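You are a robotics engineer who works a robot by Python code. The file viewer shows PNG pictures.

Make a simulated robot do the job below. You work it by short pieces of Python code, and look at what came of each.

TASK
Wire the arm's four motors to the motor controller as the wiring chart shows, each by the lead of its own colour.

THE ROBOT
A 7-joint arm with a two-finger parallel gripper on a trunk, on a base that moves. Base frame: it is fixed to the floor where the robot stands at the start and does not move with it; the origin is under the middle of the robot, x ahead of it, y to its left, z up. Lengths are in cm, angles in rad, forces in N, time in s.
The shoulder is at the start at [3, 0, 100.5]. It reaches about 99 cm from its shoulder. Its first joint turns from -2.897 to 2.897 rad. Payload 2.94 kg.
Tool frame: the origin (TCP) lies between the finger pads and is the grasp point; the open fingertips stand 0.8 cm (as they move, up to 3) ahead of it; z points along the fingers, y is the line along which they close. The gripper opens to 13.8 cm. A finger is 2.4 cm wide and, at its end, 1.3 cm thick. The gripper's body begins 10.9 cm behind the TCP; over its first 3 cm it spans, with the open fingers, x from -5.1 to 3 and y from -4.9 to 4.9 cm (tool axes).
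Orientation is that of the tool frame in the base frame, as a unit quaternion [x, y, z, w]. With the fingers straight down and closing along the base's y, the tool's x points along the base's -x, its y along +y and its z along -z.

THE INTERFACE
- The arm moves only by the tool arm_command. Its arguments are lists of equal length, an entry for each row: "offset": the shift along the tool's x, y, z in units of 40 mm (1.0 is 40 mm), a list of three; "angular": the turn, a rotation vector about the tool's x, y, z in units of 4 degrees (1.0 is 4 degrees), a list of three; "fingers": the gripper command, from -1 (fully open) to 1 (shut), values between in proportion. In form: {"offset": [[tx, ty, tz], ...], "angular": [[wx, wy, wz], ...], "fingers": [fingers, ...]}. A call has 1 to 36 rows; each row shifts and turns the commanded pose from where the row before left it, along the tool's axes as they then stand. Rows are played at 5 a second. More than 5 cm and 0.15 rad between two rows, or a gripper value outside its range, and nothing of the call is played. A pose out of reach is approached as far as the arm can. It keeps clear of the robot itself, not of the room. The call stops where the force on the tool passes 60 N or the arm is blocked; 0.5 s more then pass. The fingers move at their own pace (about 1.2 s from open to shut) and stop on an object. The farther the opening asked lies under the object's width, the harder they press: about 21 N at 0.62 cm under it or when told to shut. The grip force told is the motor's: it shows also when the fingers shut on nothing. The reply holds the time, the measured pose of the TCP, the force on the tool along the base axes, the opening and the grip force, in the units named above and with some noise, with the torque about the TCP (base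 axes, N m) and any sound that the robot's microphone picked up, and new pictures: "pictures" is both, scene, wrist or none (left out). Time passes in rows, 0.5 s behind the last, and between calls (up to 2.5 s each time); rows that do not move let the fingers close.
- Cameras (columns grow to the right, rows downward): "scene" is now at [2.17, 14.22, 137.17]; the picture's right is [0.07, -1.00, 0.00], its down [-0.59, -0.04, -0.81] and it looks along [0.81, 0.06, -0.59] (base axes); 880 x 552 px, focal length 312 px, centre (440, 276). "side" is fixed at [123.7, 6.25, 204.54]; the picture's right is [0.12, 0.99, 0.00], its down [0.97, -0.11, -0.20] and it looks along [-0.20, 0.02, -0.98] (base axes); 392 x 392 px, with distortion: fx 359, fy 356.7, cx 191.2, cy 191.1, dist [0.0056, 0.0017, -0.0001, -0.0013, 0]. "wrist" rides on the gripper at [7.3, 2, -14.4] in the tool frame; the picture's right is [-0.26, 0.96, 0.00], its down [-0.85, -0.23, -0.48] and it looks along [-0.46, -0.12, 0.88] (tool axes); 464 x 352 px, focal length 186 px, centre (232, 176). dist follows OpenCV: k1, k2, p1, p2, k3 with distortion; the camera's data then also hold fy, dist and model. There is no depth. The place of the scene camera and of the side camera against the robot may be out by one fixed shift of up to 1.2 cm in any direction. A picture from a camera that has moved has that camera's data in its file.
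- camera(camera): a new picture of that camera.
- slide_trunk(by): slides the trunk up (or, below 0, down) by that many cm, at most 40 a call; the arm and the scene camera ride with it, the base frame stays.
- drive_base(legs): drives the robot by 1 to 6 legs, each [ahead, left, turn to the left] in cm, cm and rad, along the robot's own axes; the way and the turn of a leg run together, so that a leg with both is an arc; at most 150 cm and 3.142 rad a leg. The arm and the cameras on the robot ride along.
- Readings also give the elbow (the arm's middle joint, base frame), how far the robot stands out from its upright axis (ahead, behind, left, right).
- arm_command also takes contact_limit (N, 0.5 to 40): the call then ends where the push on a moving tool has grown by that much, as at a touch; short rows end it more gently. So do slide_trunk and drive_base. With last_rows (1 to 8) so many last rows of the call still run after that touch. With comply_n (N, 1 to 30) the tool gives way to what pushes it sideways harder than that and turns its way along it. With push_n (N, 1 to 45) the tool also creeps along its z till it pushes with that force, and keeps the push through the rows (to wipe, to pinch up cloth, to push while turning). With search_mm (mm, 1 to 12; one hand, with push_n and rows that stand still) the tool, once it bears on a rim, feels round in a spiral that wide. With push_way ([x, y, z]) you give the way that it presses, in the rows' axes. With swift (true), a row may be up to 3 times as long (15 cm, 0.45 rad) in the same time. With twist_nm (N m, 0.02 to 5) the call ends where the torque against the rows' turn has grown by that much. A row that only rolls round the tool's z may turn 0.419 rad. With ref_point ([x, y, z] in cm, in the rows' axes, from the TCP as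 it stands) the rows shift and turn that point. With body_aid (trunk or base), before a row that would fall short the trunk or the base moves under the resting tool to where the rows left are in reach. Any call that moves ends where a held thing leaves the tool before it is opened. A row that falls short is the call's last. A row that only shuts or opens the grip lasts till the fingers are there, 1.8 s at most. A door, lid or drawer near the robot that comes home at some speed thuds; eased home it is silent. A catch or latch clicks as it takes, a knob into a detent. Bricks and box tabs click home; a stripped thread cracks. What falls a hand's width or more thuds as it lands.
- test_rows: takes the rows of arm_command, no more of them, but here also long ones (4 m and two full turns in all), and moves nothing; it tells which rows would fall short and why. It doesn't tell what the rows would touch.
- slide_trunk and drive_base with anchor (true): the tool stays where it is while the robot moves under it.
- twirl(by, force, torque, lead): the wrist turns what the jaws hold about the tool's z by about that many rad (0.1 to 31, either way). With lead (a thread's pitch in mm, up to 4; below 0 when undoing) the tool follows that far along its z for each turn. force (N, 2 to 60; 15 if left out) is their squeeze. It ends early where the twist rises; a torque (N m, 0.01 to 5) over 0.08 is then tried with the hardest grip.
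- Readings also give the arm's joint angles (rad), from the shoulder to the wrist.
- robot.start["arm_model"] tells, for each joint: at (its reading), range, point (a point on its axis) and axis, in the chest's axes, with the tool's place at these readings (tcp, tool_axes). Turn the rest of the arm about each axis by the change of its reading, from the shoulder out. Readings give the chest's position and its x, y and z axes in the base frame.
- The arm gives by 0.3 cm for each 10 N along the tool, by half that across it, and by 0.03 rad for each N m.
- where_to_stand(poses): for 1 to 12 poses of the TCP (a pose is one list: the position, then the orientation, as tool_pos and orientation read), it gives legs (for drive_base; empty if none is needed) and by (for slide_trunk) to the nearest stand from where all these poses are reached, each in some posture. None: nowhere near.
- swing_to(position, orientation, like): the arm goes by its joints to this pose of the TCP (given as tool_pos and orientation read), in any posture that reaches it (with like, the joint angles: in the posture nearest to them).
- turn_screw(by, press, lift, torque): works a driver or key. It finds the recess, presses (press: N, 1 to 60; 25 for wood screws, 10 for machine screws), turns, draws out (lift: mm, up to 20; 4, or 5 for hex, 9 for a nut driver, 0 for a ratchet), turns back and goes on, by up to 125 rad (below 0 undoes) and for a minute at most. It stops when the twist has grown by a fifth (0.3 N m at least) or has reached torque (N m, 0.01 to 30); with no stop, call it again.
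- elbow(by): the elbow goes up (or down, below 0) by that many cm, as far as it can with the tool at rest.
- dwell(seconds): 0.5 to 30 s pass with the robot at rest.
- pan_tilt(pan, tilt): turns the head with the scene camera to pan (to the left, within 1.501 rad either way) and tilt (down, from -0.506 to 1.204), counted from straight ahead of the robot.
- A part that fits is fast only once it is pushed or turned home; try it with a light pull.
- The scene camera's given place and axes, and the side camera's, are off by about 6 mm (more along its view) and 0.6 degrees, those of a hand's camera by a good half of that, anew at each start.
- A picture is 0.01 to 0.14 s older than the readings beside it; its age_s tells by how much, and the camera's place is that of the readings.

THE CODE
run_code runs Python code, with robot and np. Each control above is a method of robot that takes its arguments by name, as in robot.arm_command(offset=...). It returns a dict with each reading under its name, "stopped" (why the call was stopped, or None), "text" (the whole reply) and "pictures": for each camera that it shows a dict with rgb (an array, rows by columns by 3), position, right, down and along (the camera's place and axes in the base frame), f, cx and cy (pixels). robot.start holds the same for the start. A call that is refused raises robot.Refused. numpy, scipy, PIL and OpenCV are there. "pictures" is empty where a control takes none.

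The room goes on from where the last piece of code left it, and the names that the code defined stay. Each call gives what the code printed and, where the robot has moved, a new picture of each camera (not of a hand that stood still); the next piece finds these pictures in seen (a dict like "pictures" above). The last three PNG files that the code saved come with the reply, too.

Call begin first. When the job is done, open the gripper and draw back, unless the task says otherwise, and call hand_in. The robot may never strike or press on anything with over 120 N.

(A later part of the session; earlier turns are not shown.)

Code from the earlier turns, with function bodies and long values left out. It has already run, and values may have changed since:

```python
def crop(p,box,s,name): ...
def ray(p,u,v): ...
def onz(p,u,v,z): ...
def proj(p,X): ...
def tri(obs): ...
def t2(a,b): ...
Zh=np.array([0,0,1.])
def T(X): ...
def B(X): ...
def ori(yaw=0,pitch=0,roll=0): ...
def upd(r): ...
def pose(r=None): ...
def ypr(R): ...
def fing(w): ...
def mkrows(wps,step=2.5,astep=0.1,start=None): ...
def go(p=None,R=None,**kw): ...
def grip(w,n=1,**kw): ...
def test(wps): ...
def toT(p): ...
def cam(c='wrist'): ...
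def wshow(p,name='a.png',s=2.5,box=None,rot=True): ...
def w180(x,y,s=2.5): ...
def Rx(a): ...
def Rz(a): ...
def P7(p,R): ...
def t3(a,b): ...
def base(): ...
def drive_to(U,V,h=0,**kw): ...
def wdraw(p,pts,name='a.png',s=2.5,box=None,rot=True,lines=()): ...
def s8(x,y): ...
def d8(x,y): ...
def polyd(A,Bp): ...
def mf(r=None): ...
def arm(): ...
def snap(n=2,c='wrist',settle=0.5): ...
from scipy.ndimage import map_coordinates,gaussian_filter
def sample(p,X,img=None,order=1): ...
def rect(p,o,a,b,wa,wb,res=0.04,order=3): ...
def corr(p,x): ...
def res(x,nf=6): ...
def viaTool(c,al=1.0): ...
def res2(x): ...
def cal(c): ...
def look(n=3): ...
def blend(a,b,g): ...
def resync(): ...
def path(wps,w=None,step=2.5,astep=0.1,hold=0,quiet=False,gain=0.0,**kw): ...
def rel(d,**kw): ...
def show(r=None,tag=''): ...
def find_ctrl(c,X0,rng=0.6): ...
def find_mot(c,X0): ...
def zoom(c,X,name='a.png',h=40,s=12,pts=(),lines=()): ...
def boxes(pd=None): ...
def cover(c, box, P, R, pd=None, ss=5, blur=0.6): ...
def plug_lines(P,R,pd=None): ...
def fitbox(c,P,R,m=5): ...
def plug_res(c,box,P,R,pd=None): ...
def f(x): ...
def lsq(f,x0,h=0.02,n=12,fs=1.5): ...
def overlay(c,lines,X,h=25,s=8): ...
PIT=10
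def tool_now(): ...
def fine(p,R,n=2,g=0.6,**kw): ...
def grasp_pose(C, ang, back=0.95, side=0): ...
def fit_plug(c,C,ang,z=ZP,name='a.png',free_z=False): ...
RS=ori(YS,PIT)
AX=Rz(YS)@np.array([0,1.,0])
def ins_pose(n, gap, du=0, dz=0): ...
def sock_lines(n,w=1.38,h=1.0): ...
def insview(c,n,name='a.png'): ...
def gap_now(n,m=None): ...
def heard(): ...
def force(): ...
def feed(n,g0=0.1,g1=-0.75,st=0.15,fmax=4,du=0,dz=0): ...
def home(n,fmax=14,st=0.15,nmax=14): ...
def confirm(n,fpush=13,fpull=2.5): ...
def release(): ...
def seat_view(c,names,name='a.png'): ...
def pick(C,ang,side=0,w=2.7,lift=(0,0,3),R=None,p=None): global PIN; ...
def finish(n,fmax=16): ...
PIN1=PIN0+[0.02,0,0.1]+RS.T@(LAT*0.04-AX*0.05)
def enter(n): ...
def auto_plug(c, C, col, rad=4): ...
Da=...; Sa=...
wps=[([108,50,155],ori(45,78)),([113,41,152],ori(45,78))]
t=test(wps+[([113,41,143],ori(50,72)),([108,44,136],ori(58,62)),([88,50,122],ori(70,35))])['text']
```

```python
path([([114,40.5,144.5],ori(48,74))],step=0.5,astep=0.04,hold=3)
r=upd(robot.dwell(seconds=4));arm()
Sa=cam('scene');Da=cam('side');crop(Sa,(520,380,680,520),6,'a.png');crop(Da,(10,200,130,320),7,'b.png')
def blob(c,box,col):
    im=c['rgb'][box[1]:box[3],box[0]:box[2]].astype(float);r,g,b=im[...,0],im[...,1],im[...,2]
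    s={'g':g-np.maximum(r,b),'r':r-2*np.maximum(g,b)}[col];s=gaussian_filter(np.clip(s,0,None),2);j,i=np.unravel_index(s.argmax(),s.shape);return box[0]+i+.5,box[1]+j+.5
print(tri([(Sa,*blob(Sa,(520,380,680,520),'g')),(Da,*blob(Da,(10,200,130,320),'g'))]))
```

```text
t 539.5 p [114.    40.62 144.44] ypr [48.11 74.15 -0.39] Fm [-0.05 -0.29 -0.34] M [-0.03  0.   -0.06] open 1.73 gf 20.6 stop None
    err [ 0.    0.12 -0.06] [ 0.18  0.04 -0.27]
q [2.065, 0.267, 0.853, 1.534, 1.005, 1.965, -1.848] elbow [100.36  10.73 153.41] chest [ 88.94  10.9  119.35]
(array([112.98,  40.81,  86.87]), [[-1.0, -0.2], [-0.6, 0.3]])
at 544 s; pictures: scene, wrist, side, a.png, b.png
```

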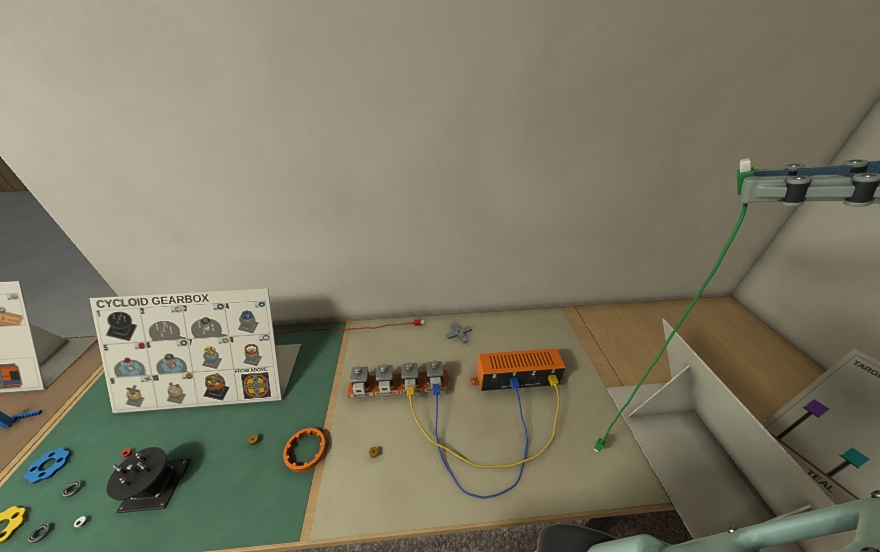

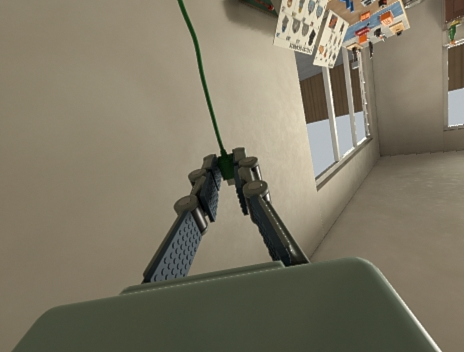

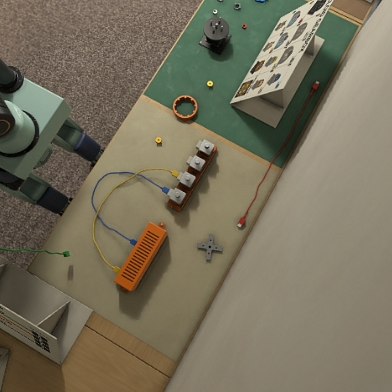

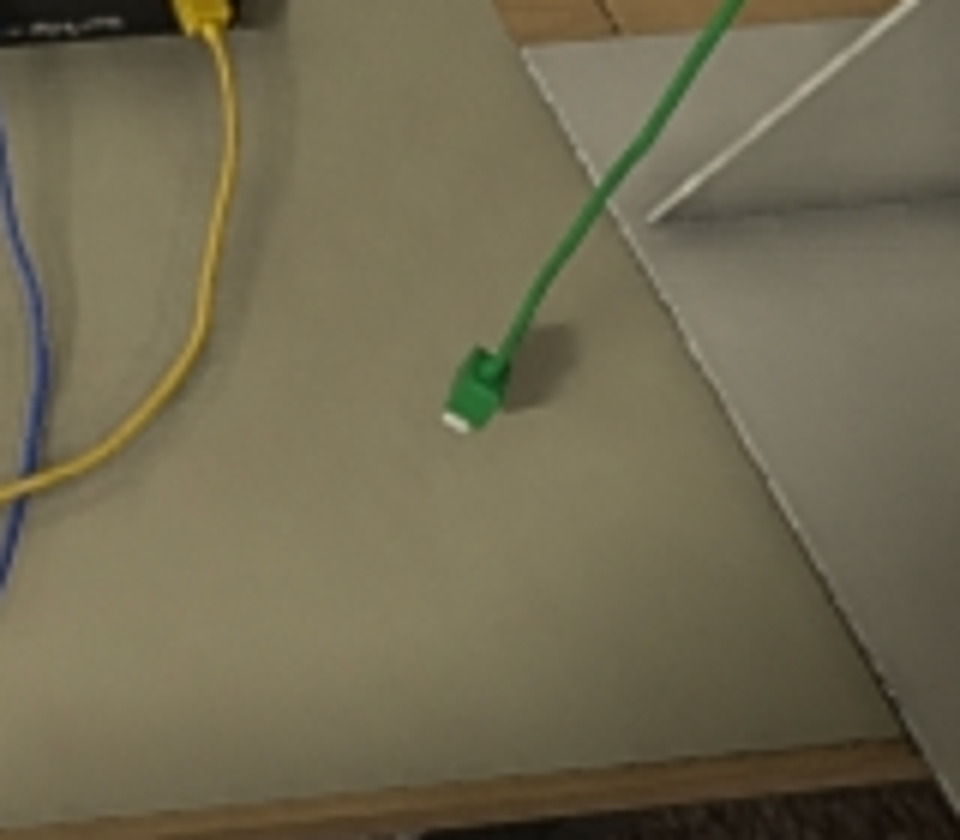

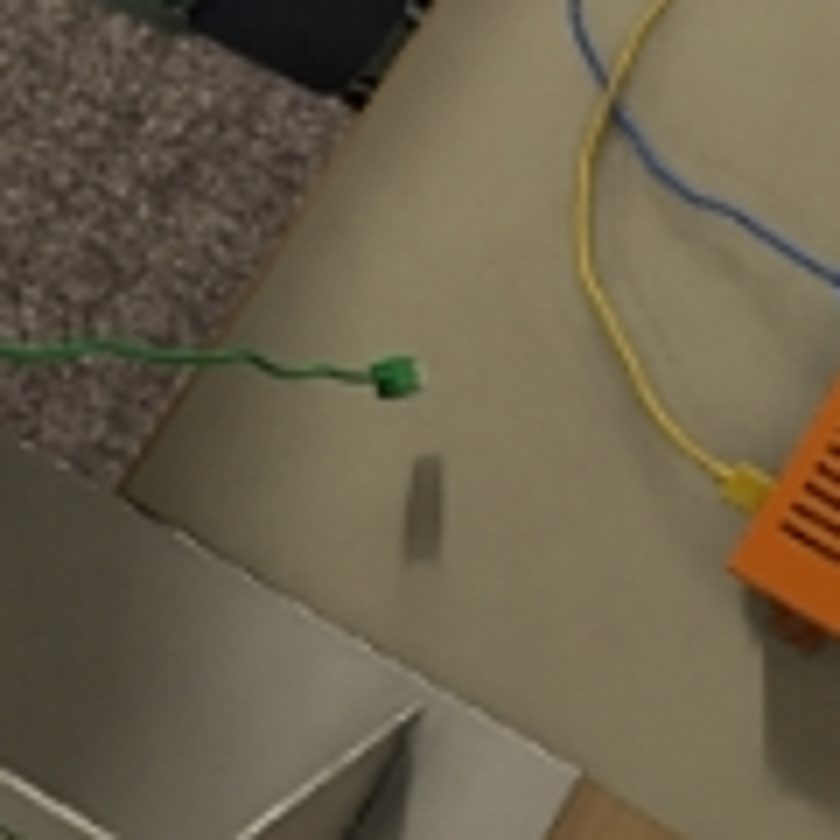

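```python
wps=[([114.5,40,140.2],ori(48,72)),([110,44,137.8],ori(50,68)),([102,50,131.5],ori(56,60)),([86,53,121],ori(68,40))]
if 'every row' in test(wps)['text']:
    path(wps,step=0.6,astep=0.04,hold=3);arm()
    Sa=cam('scene');Da=cam('side');crop(Sa,(500,380,660,520),6,'a.png');crop(Da,(10,200,130,320),7,'b.png')
```

```text
every row is in reach
 t 559.7 p [ 86.09  53.15 121.14] ypr [67.59 40.25  0.14] Fm [-0.03 -0.05 -0.39] M [ 0.01  0.02 -0.01] open 1.73 gf 20.9 stop None
    err [0.09 0.15 0.14] [-0.    0.28 -0.32]
q [1.684, -0.059, 1.25, 2.082, 0.813, 1.248, -1.953] elbow [ 88.1   17.2  155.38] chest [ 88.94  10.91 119.38]
at 560 s; pictures: scene, wrist, side, a.png, b.png
```

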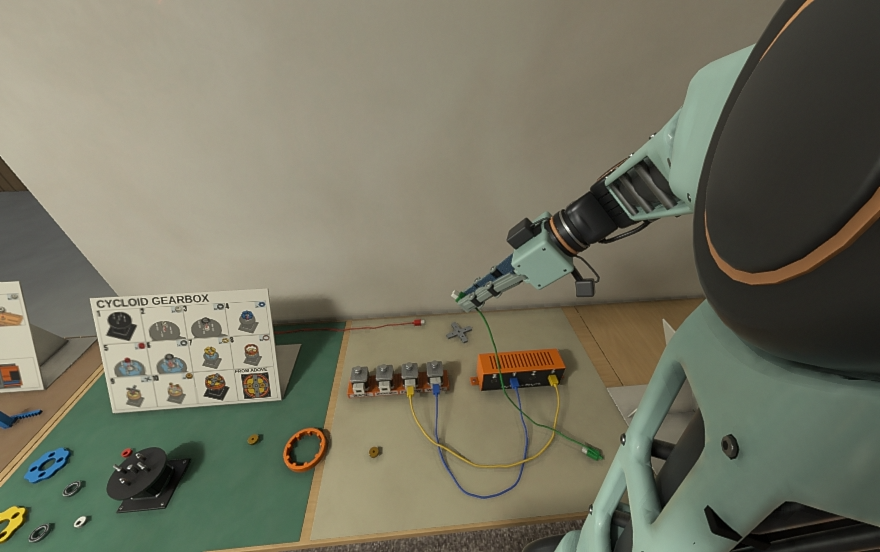

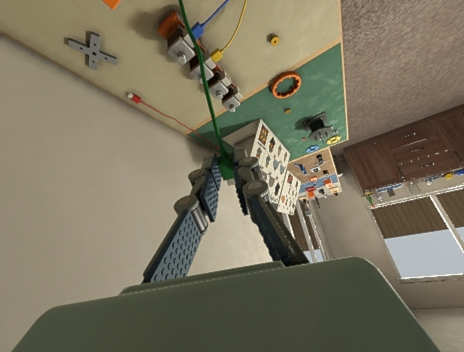

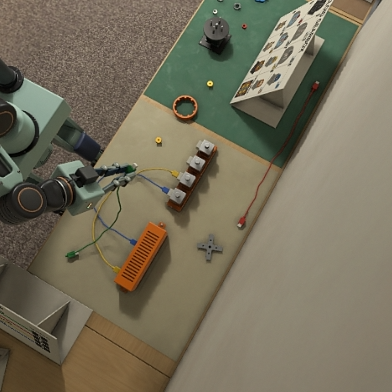

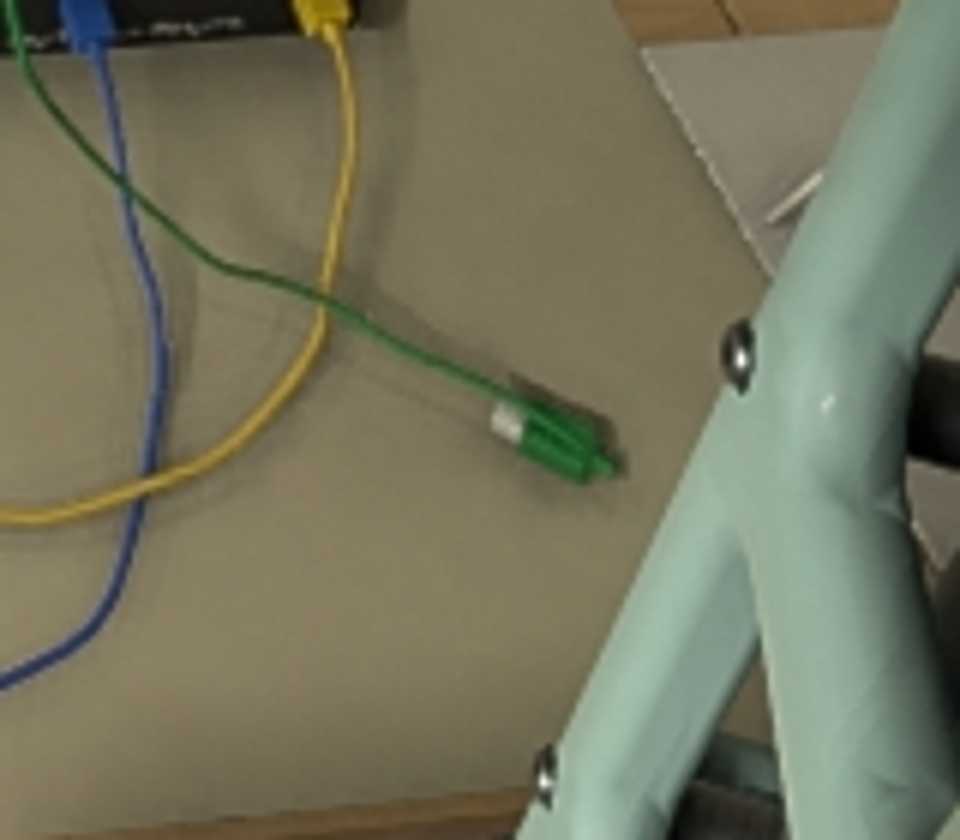

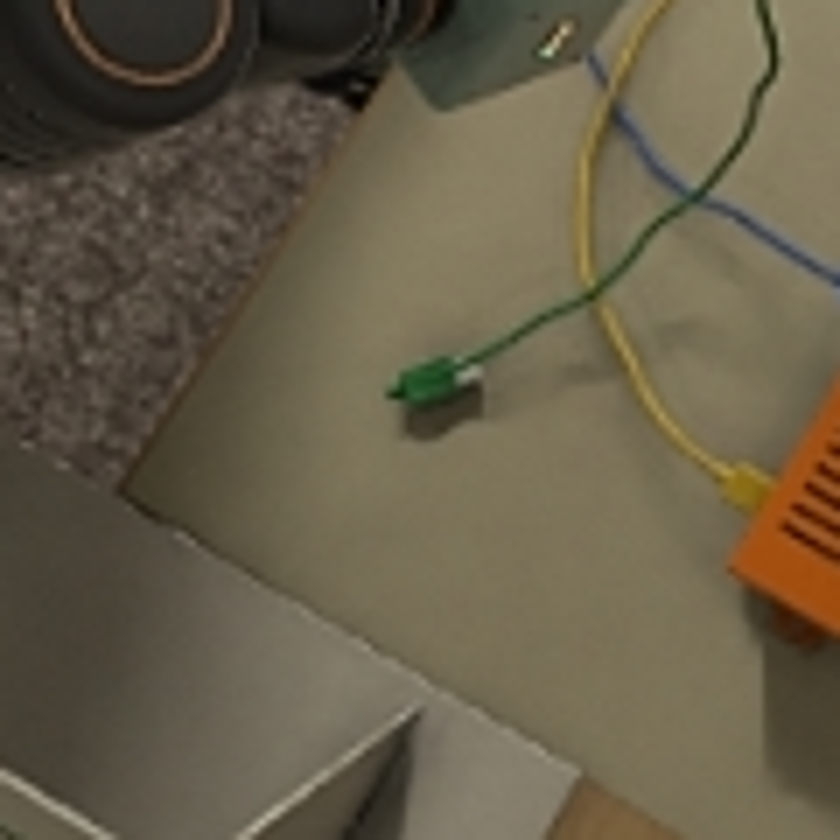

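```python
wps=[([102,50,131.5],ori(56,60)),([110,44,138],ori(50,68)),([114.5,40,141],ori(48,72)),([116,39,144],ori(46,74))]
if 'every row' in test(wps)['text']:
    path(wps,step=0.6,astep=0.04,hold=3);r=upd(robot.dwell(seconds=4));arm()
    Sa=cam('scene');Da=cam('side');crop(Sa,(520,380,680,520),6,'a.png');crop(Da,(10,200,130,320),7,'b.png')
    print(tri([(Sa,*blob(Sa,(520,380,680,520),'g')),(Da,*blob(Da,(10,200,130,320),'g'))]))
```

```text
every row is in reach
 t 575.7 p [116.02  39.22 144.06] ypr [45.9  74.08 -0.05] Fm [ 0.04 -0.26 -0.41] M [0.02 0.01 0.01] open 1.73 gf 21.2 stop None
    err [0.02 0.22 0.06] [ 0.07  0.05 -0.14]
q [2.082, 0.298, 0.833, 1.511, 0.979, 1.969, -1.854] elbow [101.34   9.96 152.96] chest [ 88.93  10.98 119.47]
(array([114.89,  39.25,  86.33]), [[-0.5, -0.1], [-0.3, 0.1]])
at 580 s; pictures: scene, wrist, side, a.png, b.png
```

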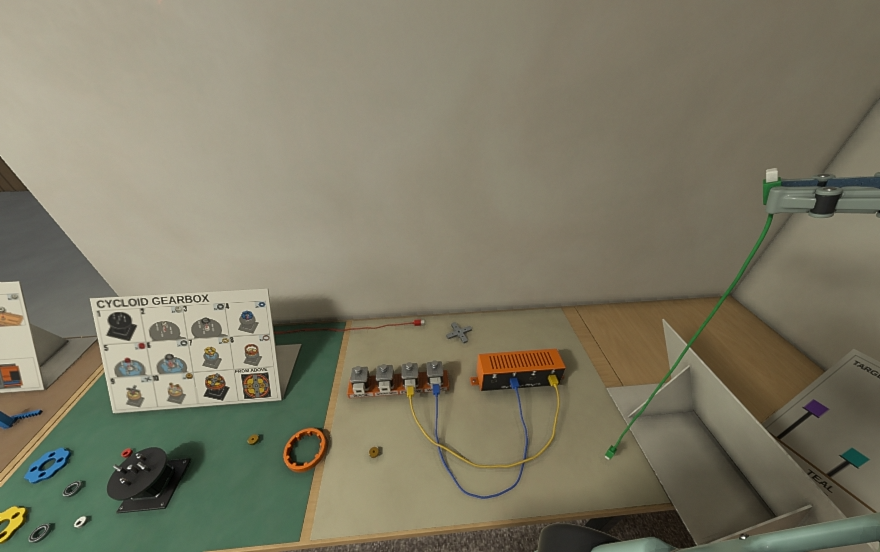

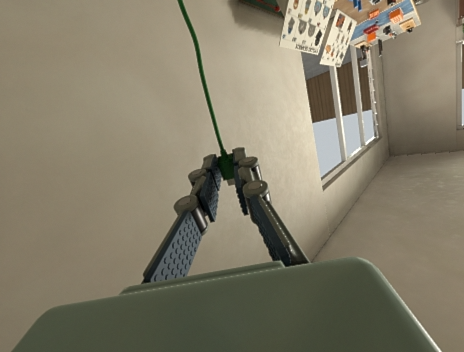

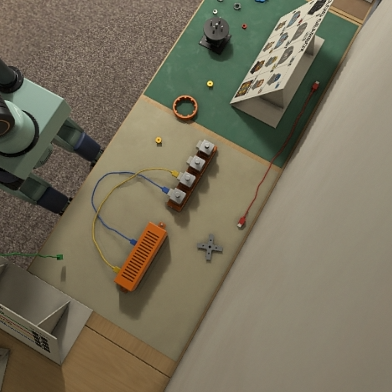

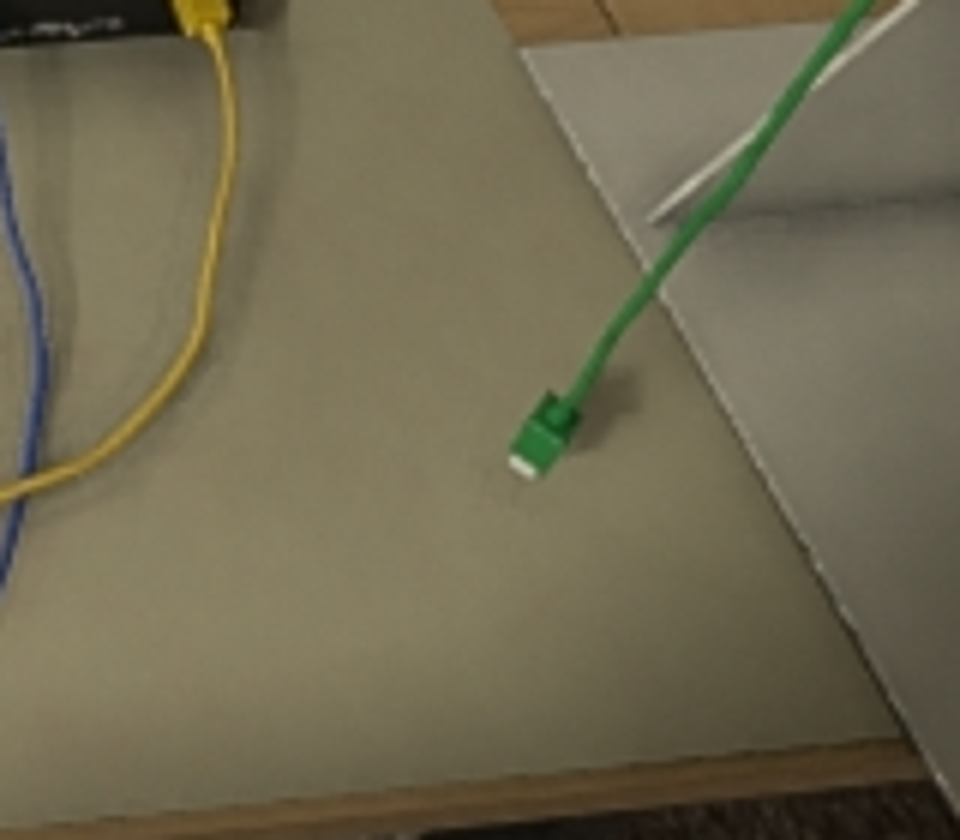

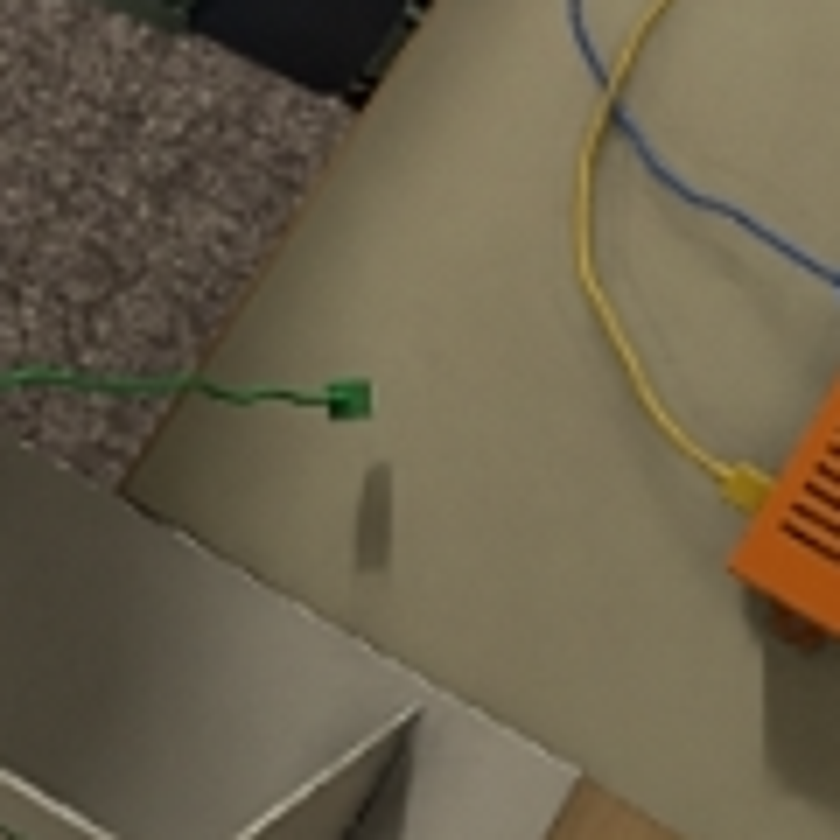

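```python
w1=[([120.5,36.5,141.8],ori(44,72))]
wps=[([115.5,39.5,139.8],ori(48,70)),([110,43,137.8],ori(52,66)),([101,48,132.5],ori(58,58)),([88,52,121],ori(68,40))]
if 'every row' in test(w1+wps)['text']:
    path(w1,step=0.4,astep=0.04,hold=3);r=upd(robot.dwell(seconds=3))
    path(wps,step=0.7,astep=0.04,hold=3);arm()
    Sa=cam('scene');Da=cam('side');crop(Sa,(500,380,660,520),6,'a.png');crop(Da,(10,200,130,320),7,'b.png')
```

```text
every row is in reach
 t 583.4 p [120.38  36.64 141.71] ypr [44.47 72.05 -0.74] Fm [-0.26  0.33  0.25] M [-0.03  0.01  0.05] open 1.73 gf 20.8 stop None
    err [-0.12  0.14 -0.09] [ 0.19 -0.13 -0.23]
 t 600.4 p [ 88.1   52.43 120.87] ypr [67.56 40.1  -0.08] Fm [-0.23 -0.17 -0.12] M [-0.01 -0.01 -0.04] open 1.73 gf 20.9 stop None
    err [ 0.1   0.43 -0.13] [ 0.09  0.07 -0.49]
q [1.77, -0.086, 1.264, 2.089, 0.817, 1.292, -2.007] elbow [ 87.81  17.66 155.31] chest [ 88.93  10.98 119.44]
at 600 s; pictures: scene, wrist, side, a.png, b.png
```

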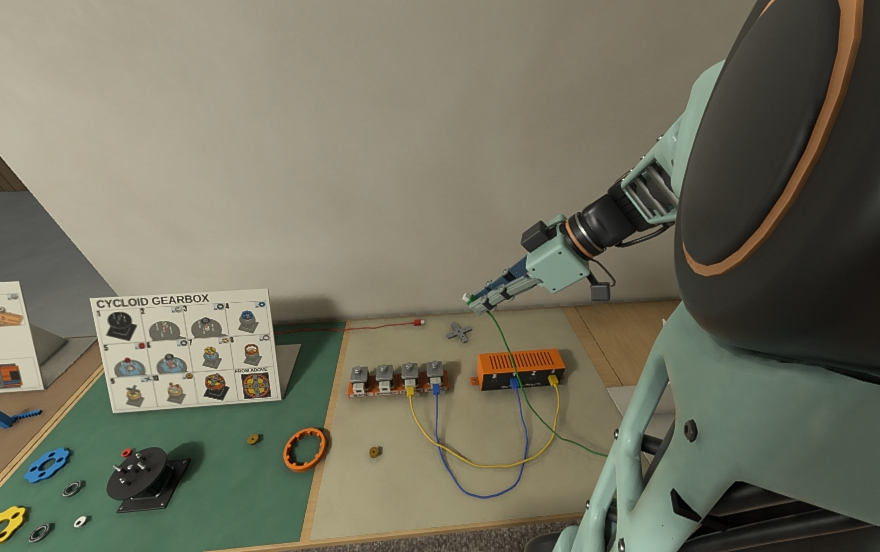

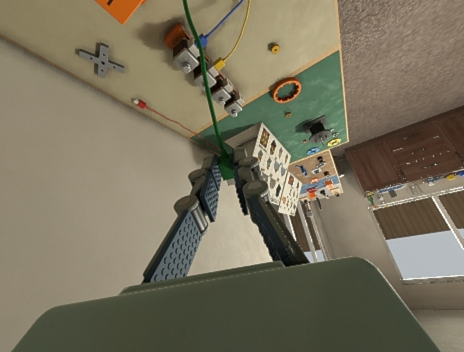

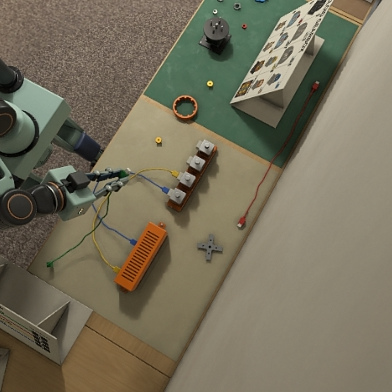

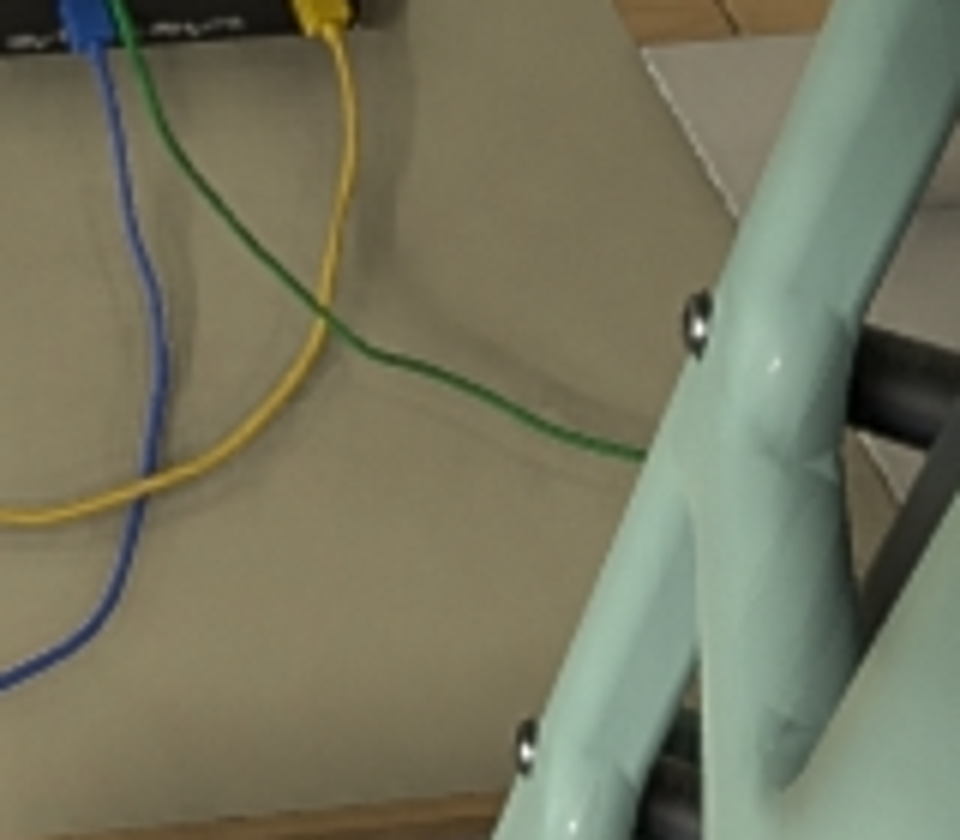

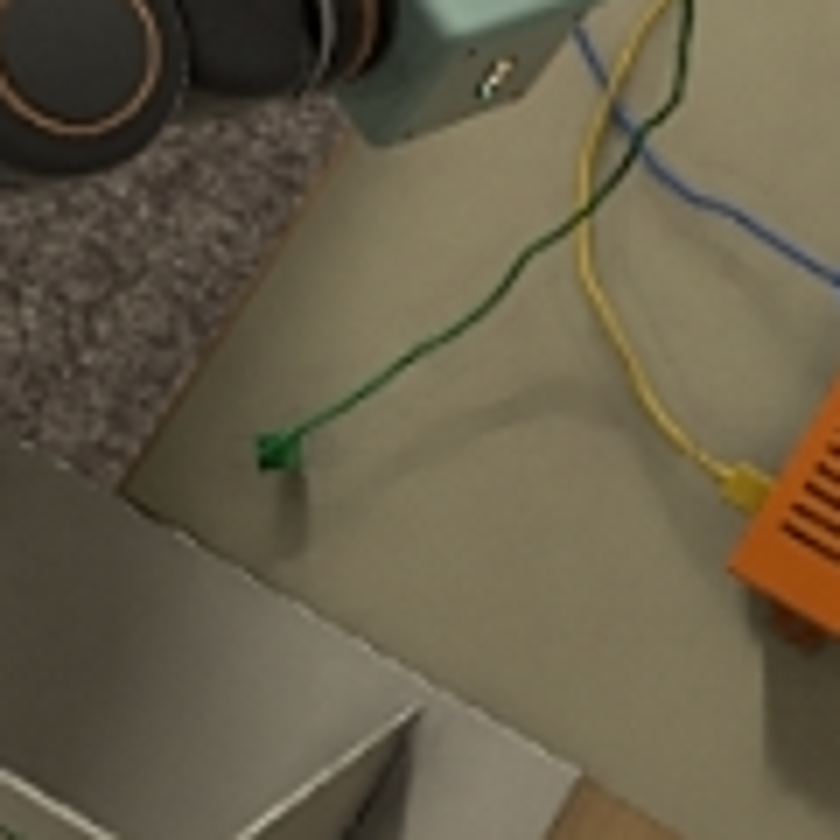

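```python
wps=[([76,53,110],ori(72,25)),([66,53,100],ori(60,12))]
if 'every row' in test(wps+[([59.5,53,92],RS)])['text']:
    path(wps,step=0.7,astep=0.04,hold=3);arm()
    Sa=cam('scene');Da=cam('side');crop(Sa,(500,380,660,520),6,'a.png');crop(Da,(10,200,130,320),7,'b.png')
```

```text
every row is in reach
 t 610.5 p [ 66.12  53.5  100.08] ypr [59.69 12.16  0.27] Fm [-0.1   0.14  0.16] M [-0.02 -0.01  0.  ] open 1.73 gf 20.7 stop None
    err [0.12 0.5  0.08] [-0.15  0.27 -0.26]
q [1.787, -0.668, 2.014, 2.1, 1.073, 0.855, -1.459] elbow [ 66.48  22.27 146.45] chest [ 88.95  11.04 119.22]
at 611 s; pictures: scene, wrist, side, a.png, b.png
```

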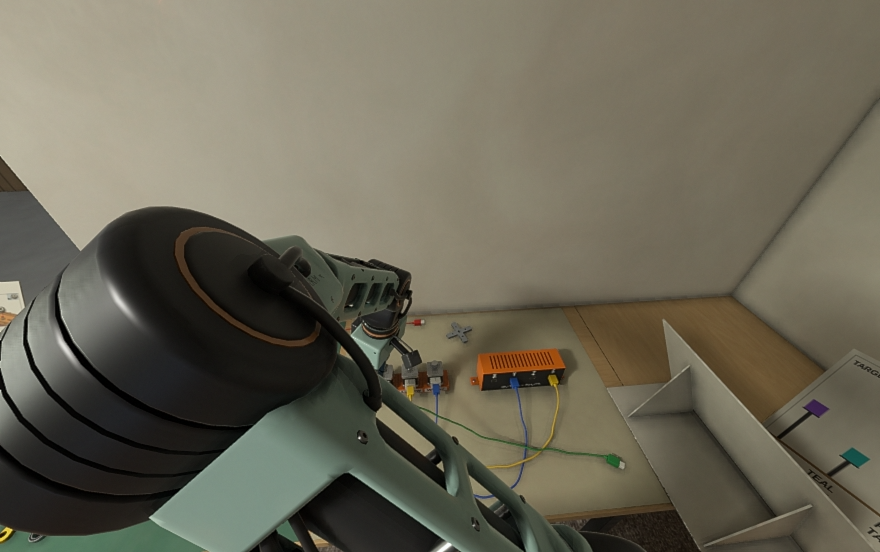

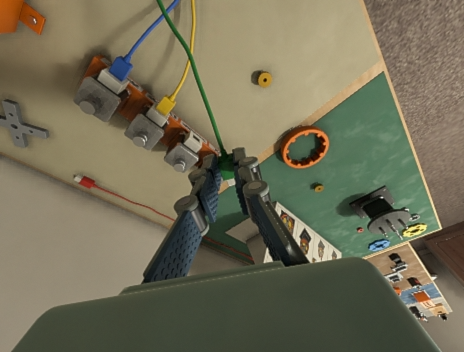

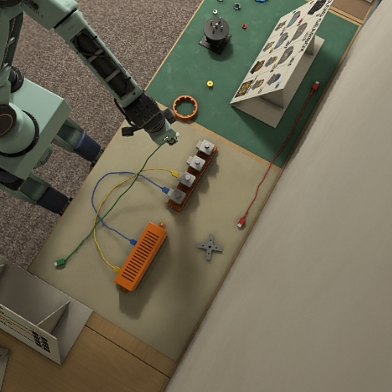

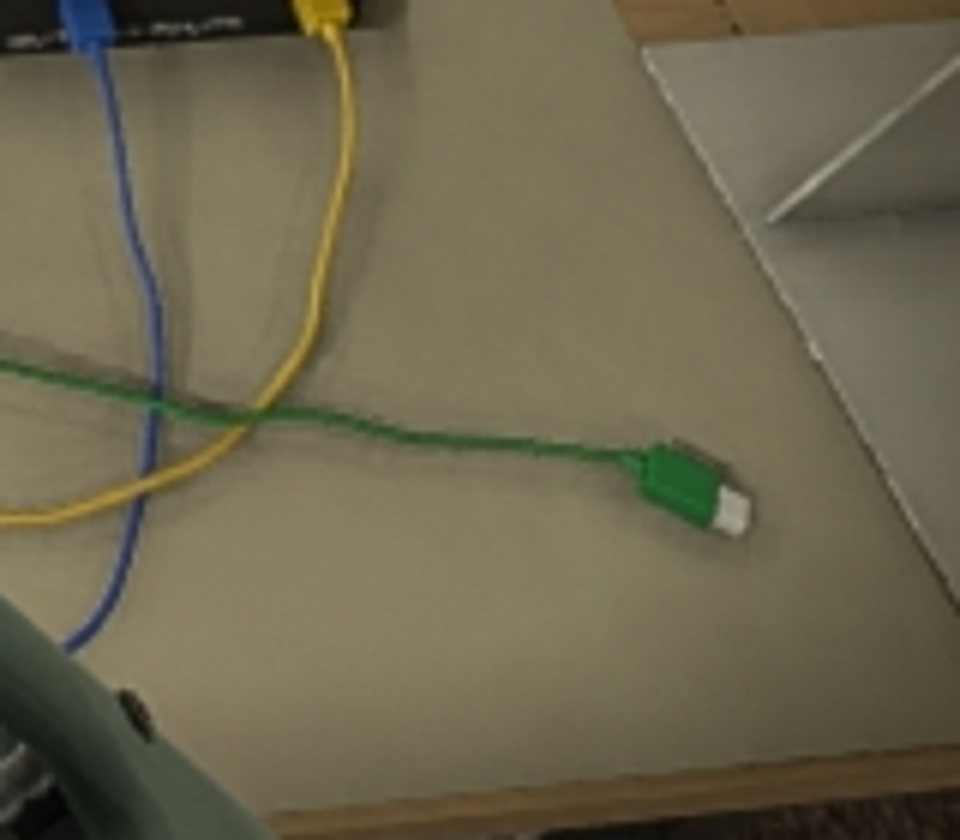

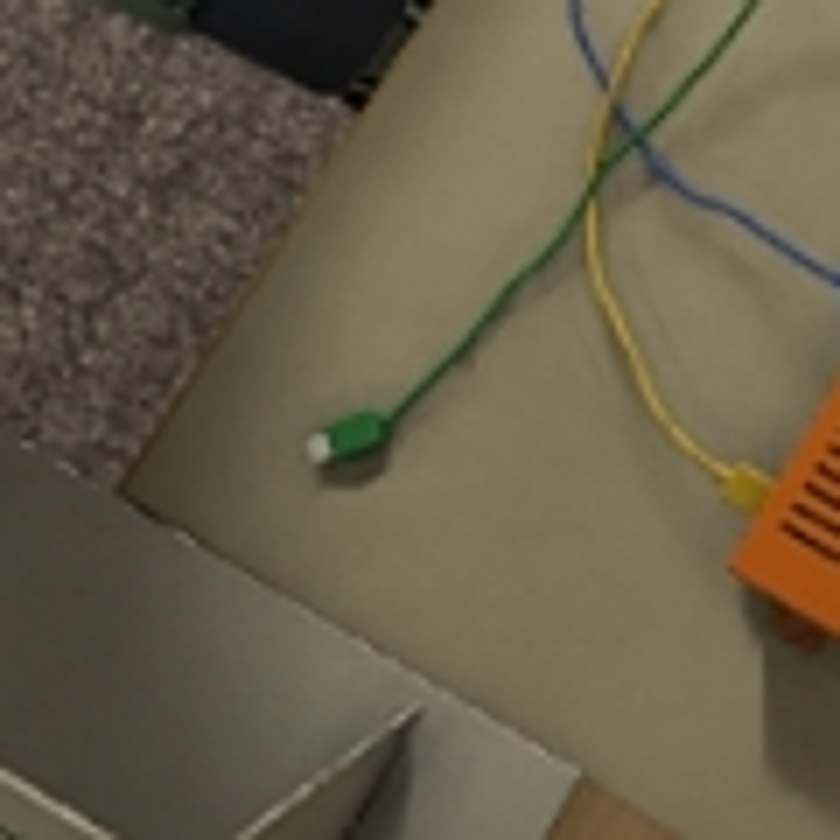

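```python
r=upd(robot.elbow(by=6));show();arm()
r=upd(robot.slide_trunk(by=-14,anchor=True));show();arm();resync()
test([([59.5,53,92],RS),(ins_pose('BASE',-1.5),RS)])
```

```text
t 611.5 p [ 66.14  53.52 100.1 ] ypr [59.81 12.2   0.  ] F [ 0.04 -1.08  1.1 ] M [0.02 0.03 0.  ] open 1.73 gf 21.1 stop None
    ['out of reach, approached as far as the arm can: row 1']
q [2.033, -0.478, 2.361, 2.1, 0.794, 0.663, -1.255] elbow [ 73.3   24.49 150.11] chest [ 88.99  11.05 119.23]
 t 614.1 p [ 66.09  53.35 100.07] ypr [59.64 12.14  0.12] F [-0.9  -0.29 -0.6 ] M [0.   0.   0.03] open 1.73 gf 20.9 stop None
q [1.803, -0.239, 2.133, 1.939, 0.421, 0.946, -0.904] elbow [ 79.67  19.3  139.98] chest [ 88.94  11.03 105.59]
every row is in reach
at 614 s; pictures: scene, wrist, side
```

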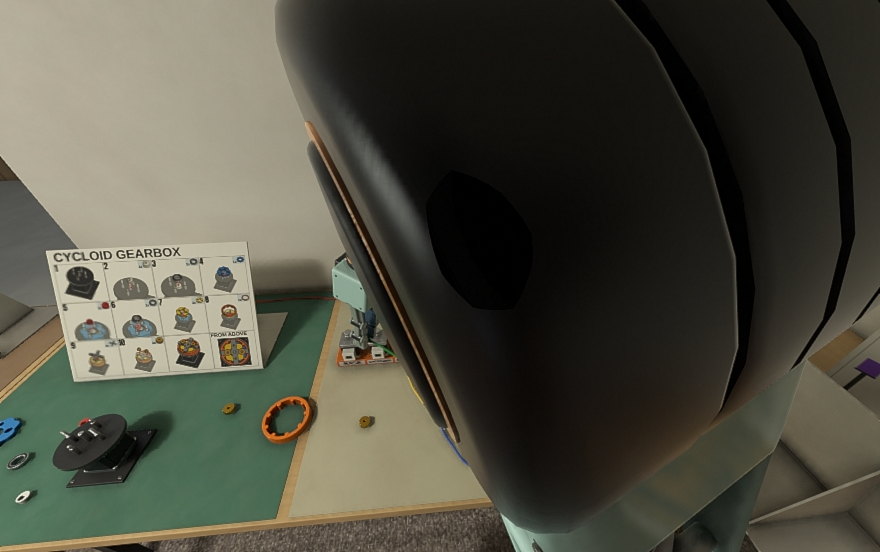

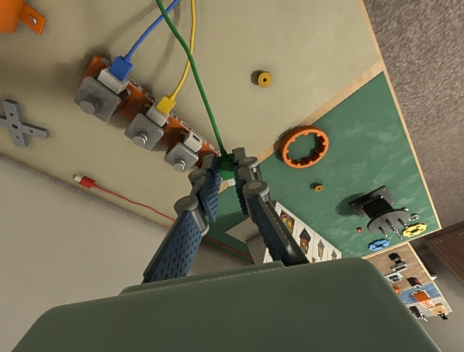

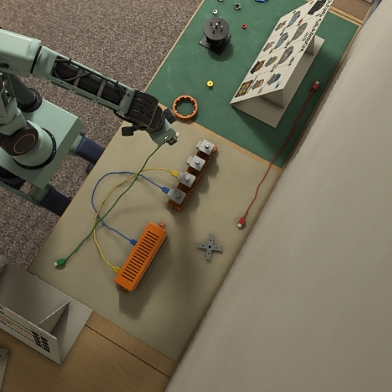

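```python
r=drive_to(72,3,anchor=True);arm();resync()
print(T(cam('scene')['position'])*0+cam('scene')['position'])
test([([59.5,53,92],RS),(ins_pose('BASE',-1.5),RS)])
```

```text
t 618.3 p [66.27 53.45 99.98] ypr [59.64 12.14  0.12] F [ 0.1   1.06 -1.1 ] M [-0.02 -0.06  0.  ] open 1.73 gf 21.3 stop None
base [72.83  3.1   0.  ] [-27.3, 18.1]
q [2.307, -0.387, 2.14, 1.798, 0.586, 1.112, -1.419] elbow [ 63.09  18.2  137.86] chest [ 72.78   2.93 105.24]
[ 60.23   4.91 141.73]
every row is in reach
at 618 s; pictures: scene, wrist, side
```

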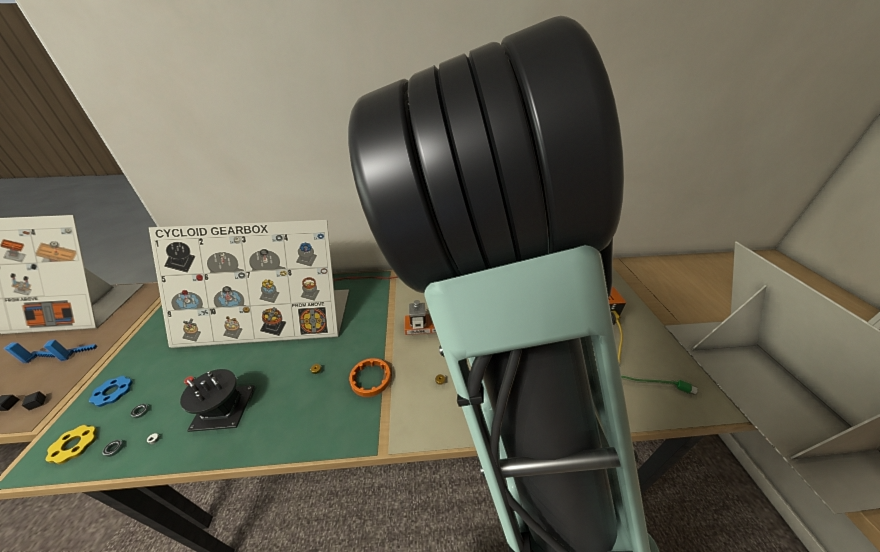

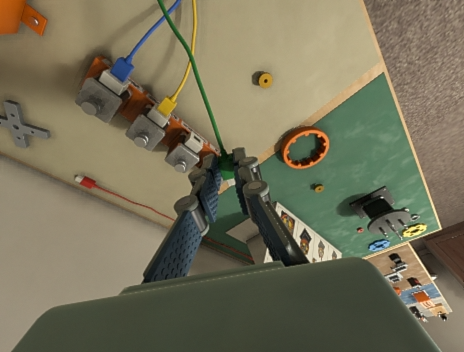

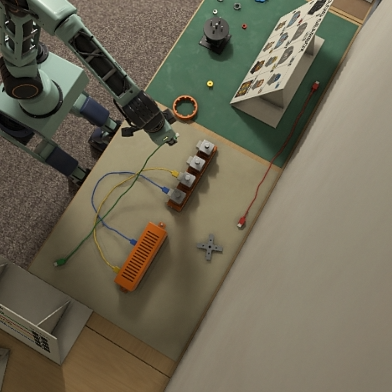

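```python
path([([61,54,95],ori(25,PIT)),([59.5,54,91],RS)],step=0.7,astep=0.05,gain=0.5);arm()
fine(ins_pose('BASE',1.2),RS,n=2,step=0.6)
arm()
c=look();insview(c,'BASE','b.png')
```

```text
t 623.2 p [59.46 53.81 91.12] ypr [-0.68  9.91  0.29] F [ 0.14 -0.02  0.5 ] M [0.03 0.01 0.01] open 1.73 gf 20.5 stop None
    err [-0.04 -0.19  0.12] [-0.09  0.29  0.12]
q [1.969, -0.691, 1.957, 1.895, 0.801, 0.915, -0.337] elbow [ 51.85  18.11 131.84] chest [ 72.77   2.92 105.24]
fine err [-0.04 -0.06 -0.05] [ 0.1  -0.2   0.05]
q [2.047, -0.764, 2.042, 1.873, 0.876, 0.864, -0.38] elbow [ 50.85  20.68 130.12] chest [ 72.75   2.92 105.24]
at 628 s; pictures: scene, wrist, side, b.png
```

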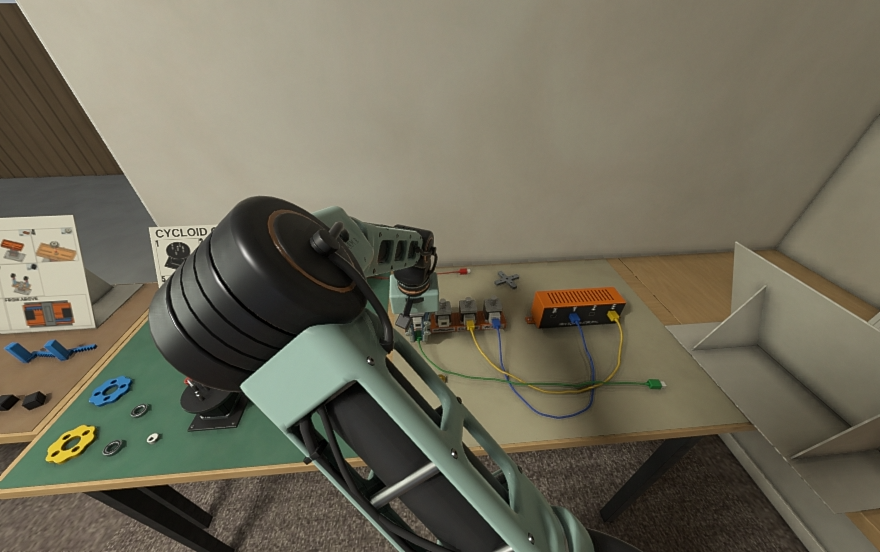

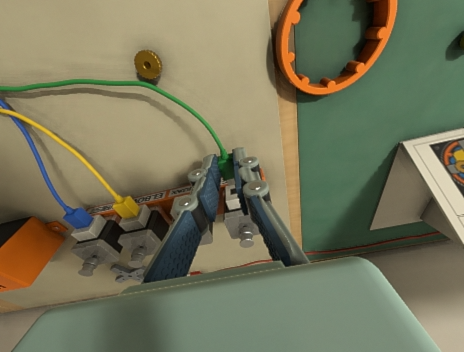

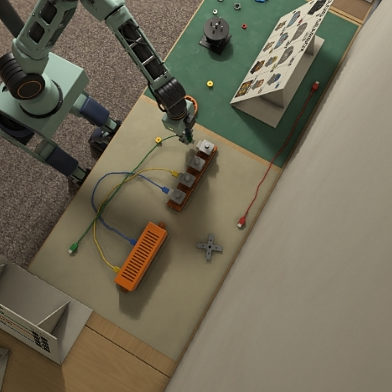

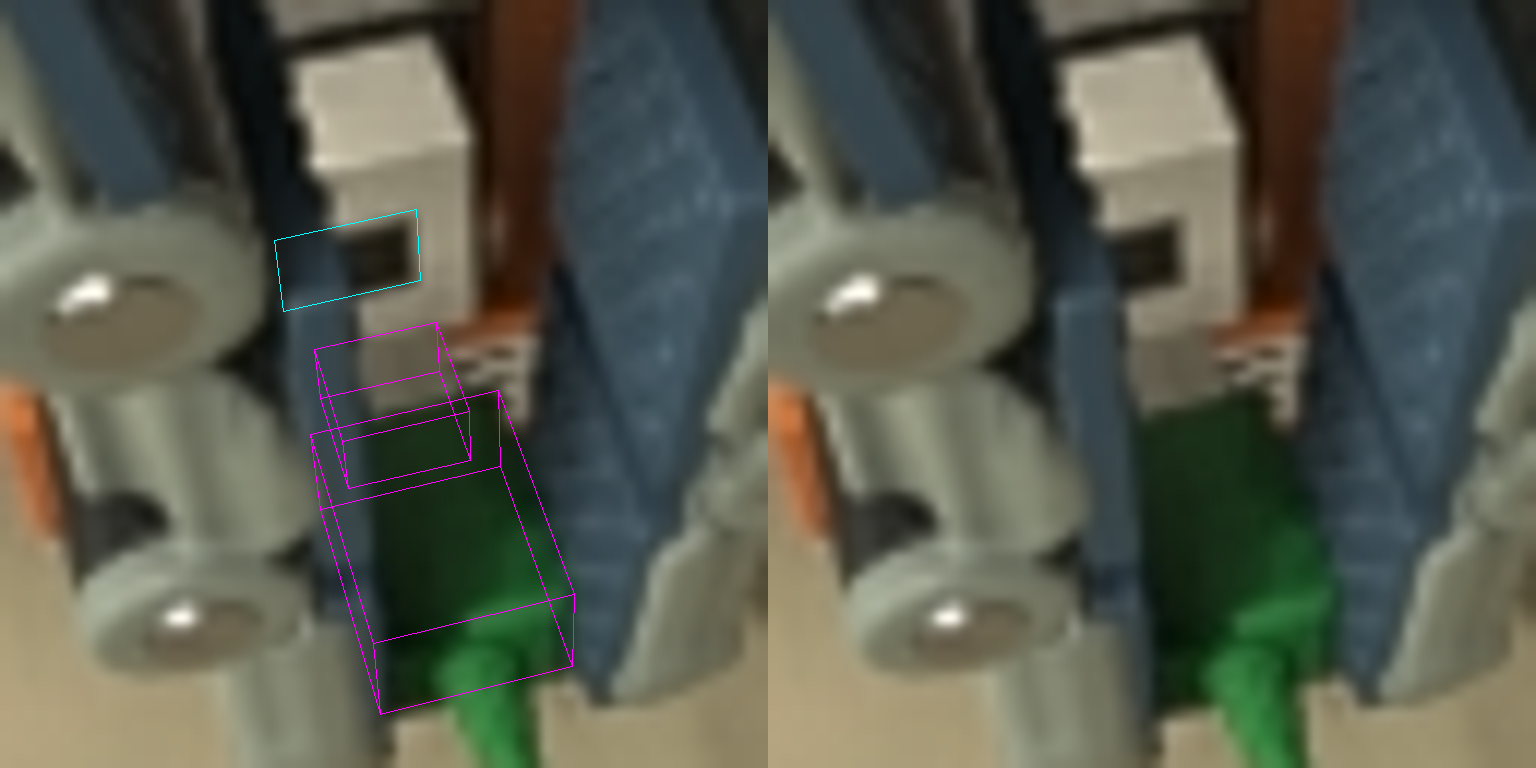

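```python
g=enter('BASE')
if g[1]<-0.15: finish('BASE')
arm()
```

```text
fine err [ 0.05 -0.03  0.01] [-0.37 -0.1  -0.39]
[ 0.08  0.55 -0.01]
0.25 [0.12 0.2  0.01] [-0.23  0.04 -0.04] [-0.01  0.01  0.04] 1.73 []
0.1 [ 0.09  0.12 -0.09] [-0.02 -0.15 -0.21] [0.03 0.02 0.03] 1.73 []
-0.05 [-0.05 -0.04 -0.21] [ 0.22 -0.04 -0.13] [ 0.05 -0.    0.03] 1.73 []
-0.2 [-0.01 -0.16 -0.08] [ 0.26 -0.24  0.77] [ 0.06 -0.01  0.03] 1.73 []
-0.35 [-0.01 -0.26 -0.1 ] [ 0.09 -2.46  0.67] [-0.06  0.   -0.01] 1.73 []
-0.5 [-0.01 -0.27 -0.1 ] [ 1.59 -4.7   0.98] [-0.09 -0.04 -0.08] 1.73 []
[ 0.03 -0.21 -0.12]
0 [ 0.08 -0.51 -0.08] [ 0.56 -3.72  0.31] [-0.09 -0.01  0.02] 1.73 []
1 [ 0.08 -0.57 -0.09] [ 0.23 -5.05  0.71] [-0.11  0.01 -0.02] 1.73 []
2 [ 0.01 -0.59 -0.08] [-0.47 -7.11  1.4 ] [-0.13  0.01  0.02] 1.73 []
3 [ 0.02 -0.66 -0.07] [-0.35 -8.56  1.62] [-0.17  0.03 -0.01] 1.73 []
4 [ 0.05 -0.63 -0.04] [  1.32 -10.4    1.83] [-0.2  -0.01 -0.02] 1.73 []
5 [ 0.06 -0.69 -0.03] [ -0.16 -11.77   1.77] [-0.24  0.   -0.04] 1.73 []
6 [ 0.04 -1.11 -0.15] [ 1.31 -9.58  0.62] [-0.21 -0.03 -0.03] 1.73 ['heard: snap']
push [ 0.04 -1.2  -0.06] [ 0.21 -9.1   1.32] []
push [ 0.04 -1.2  -0.07] [  0.88 -10.79   1.56] []
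push [ 0.02 -1.22 -0.06] [  1.86 -14.98   2.15] []
pull [ 0.03 -1.23 -0.05] [  0.86 -10.8    1.01] []
pull [ 0.04 -1.22 -0.05] [-0.84 -5.42 -1.3 ] []
pull [ 0.03 -1.22 -0.05] [-0.94 -3.67 -1.57] []
pull [ 0.03 -1.22 -0.04] [-1.17 -2.13 -2.02] []
pull [ 0.03 -1.22 -0.04] [-1.47 -2.31 -2.17] []
pull [ 0.04 -1.21 -0.06] [-1.33 -0.64 -0.37] []
pull [ 0.03 -1.22 -0.04] [-0.42  2.39 -0.23] []
pull [ 0.03 -1.22 -0.04] [-0.41  2.31 -0.22] []
pull [ 0.03 -1.22 -0.05] [-0.1   4.68 -0.39] []
rest [ 0.03 -1.21 -0.05] [-0.32  0.97  0.02]
 t 656.8 p [59.41 57.93 87.37] ypr [-1.09  9.9   0.33] Fm [-0.03  0.29  0.03] M [-0.01  0.02 -0.02] open 2.73 gf 0.0 stop None
q [2.033, -0.709, 1.953, 1.752, 0.768, 1.021, -0.29] elbow [ 51.91  19.57 131.5 ] chest [ 72.62   2.96 105.32]
at 660 s; pictures: scene, wrist, side, b.png, a.png
```

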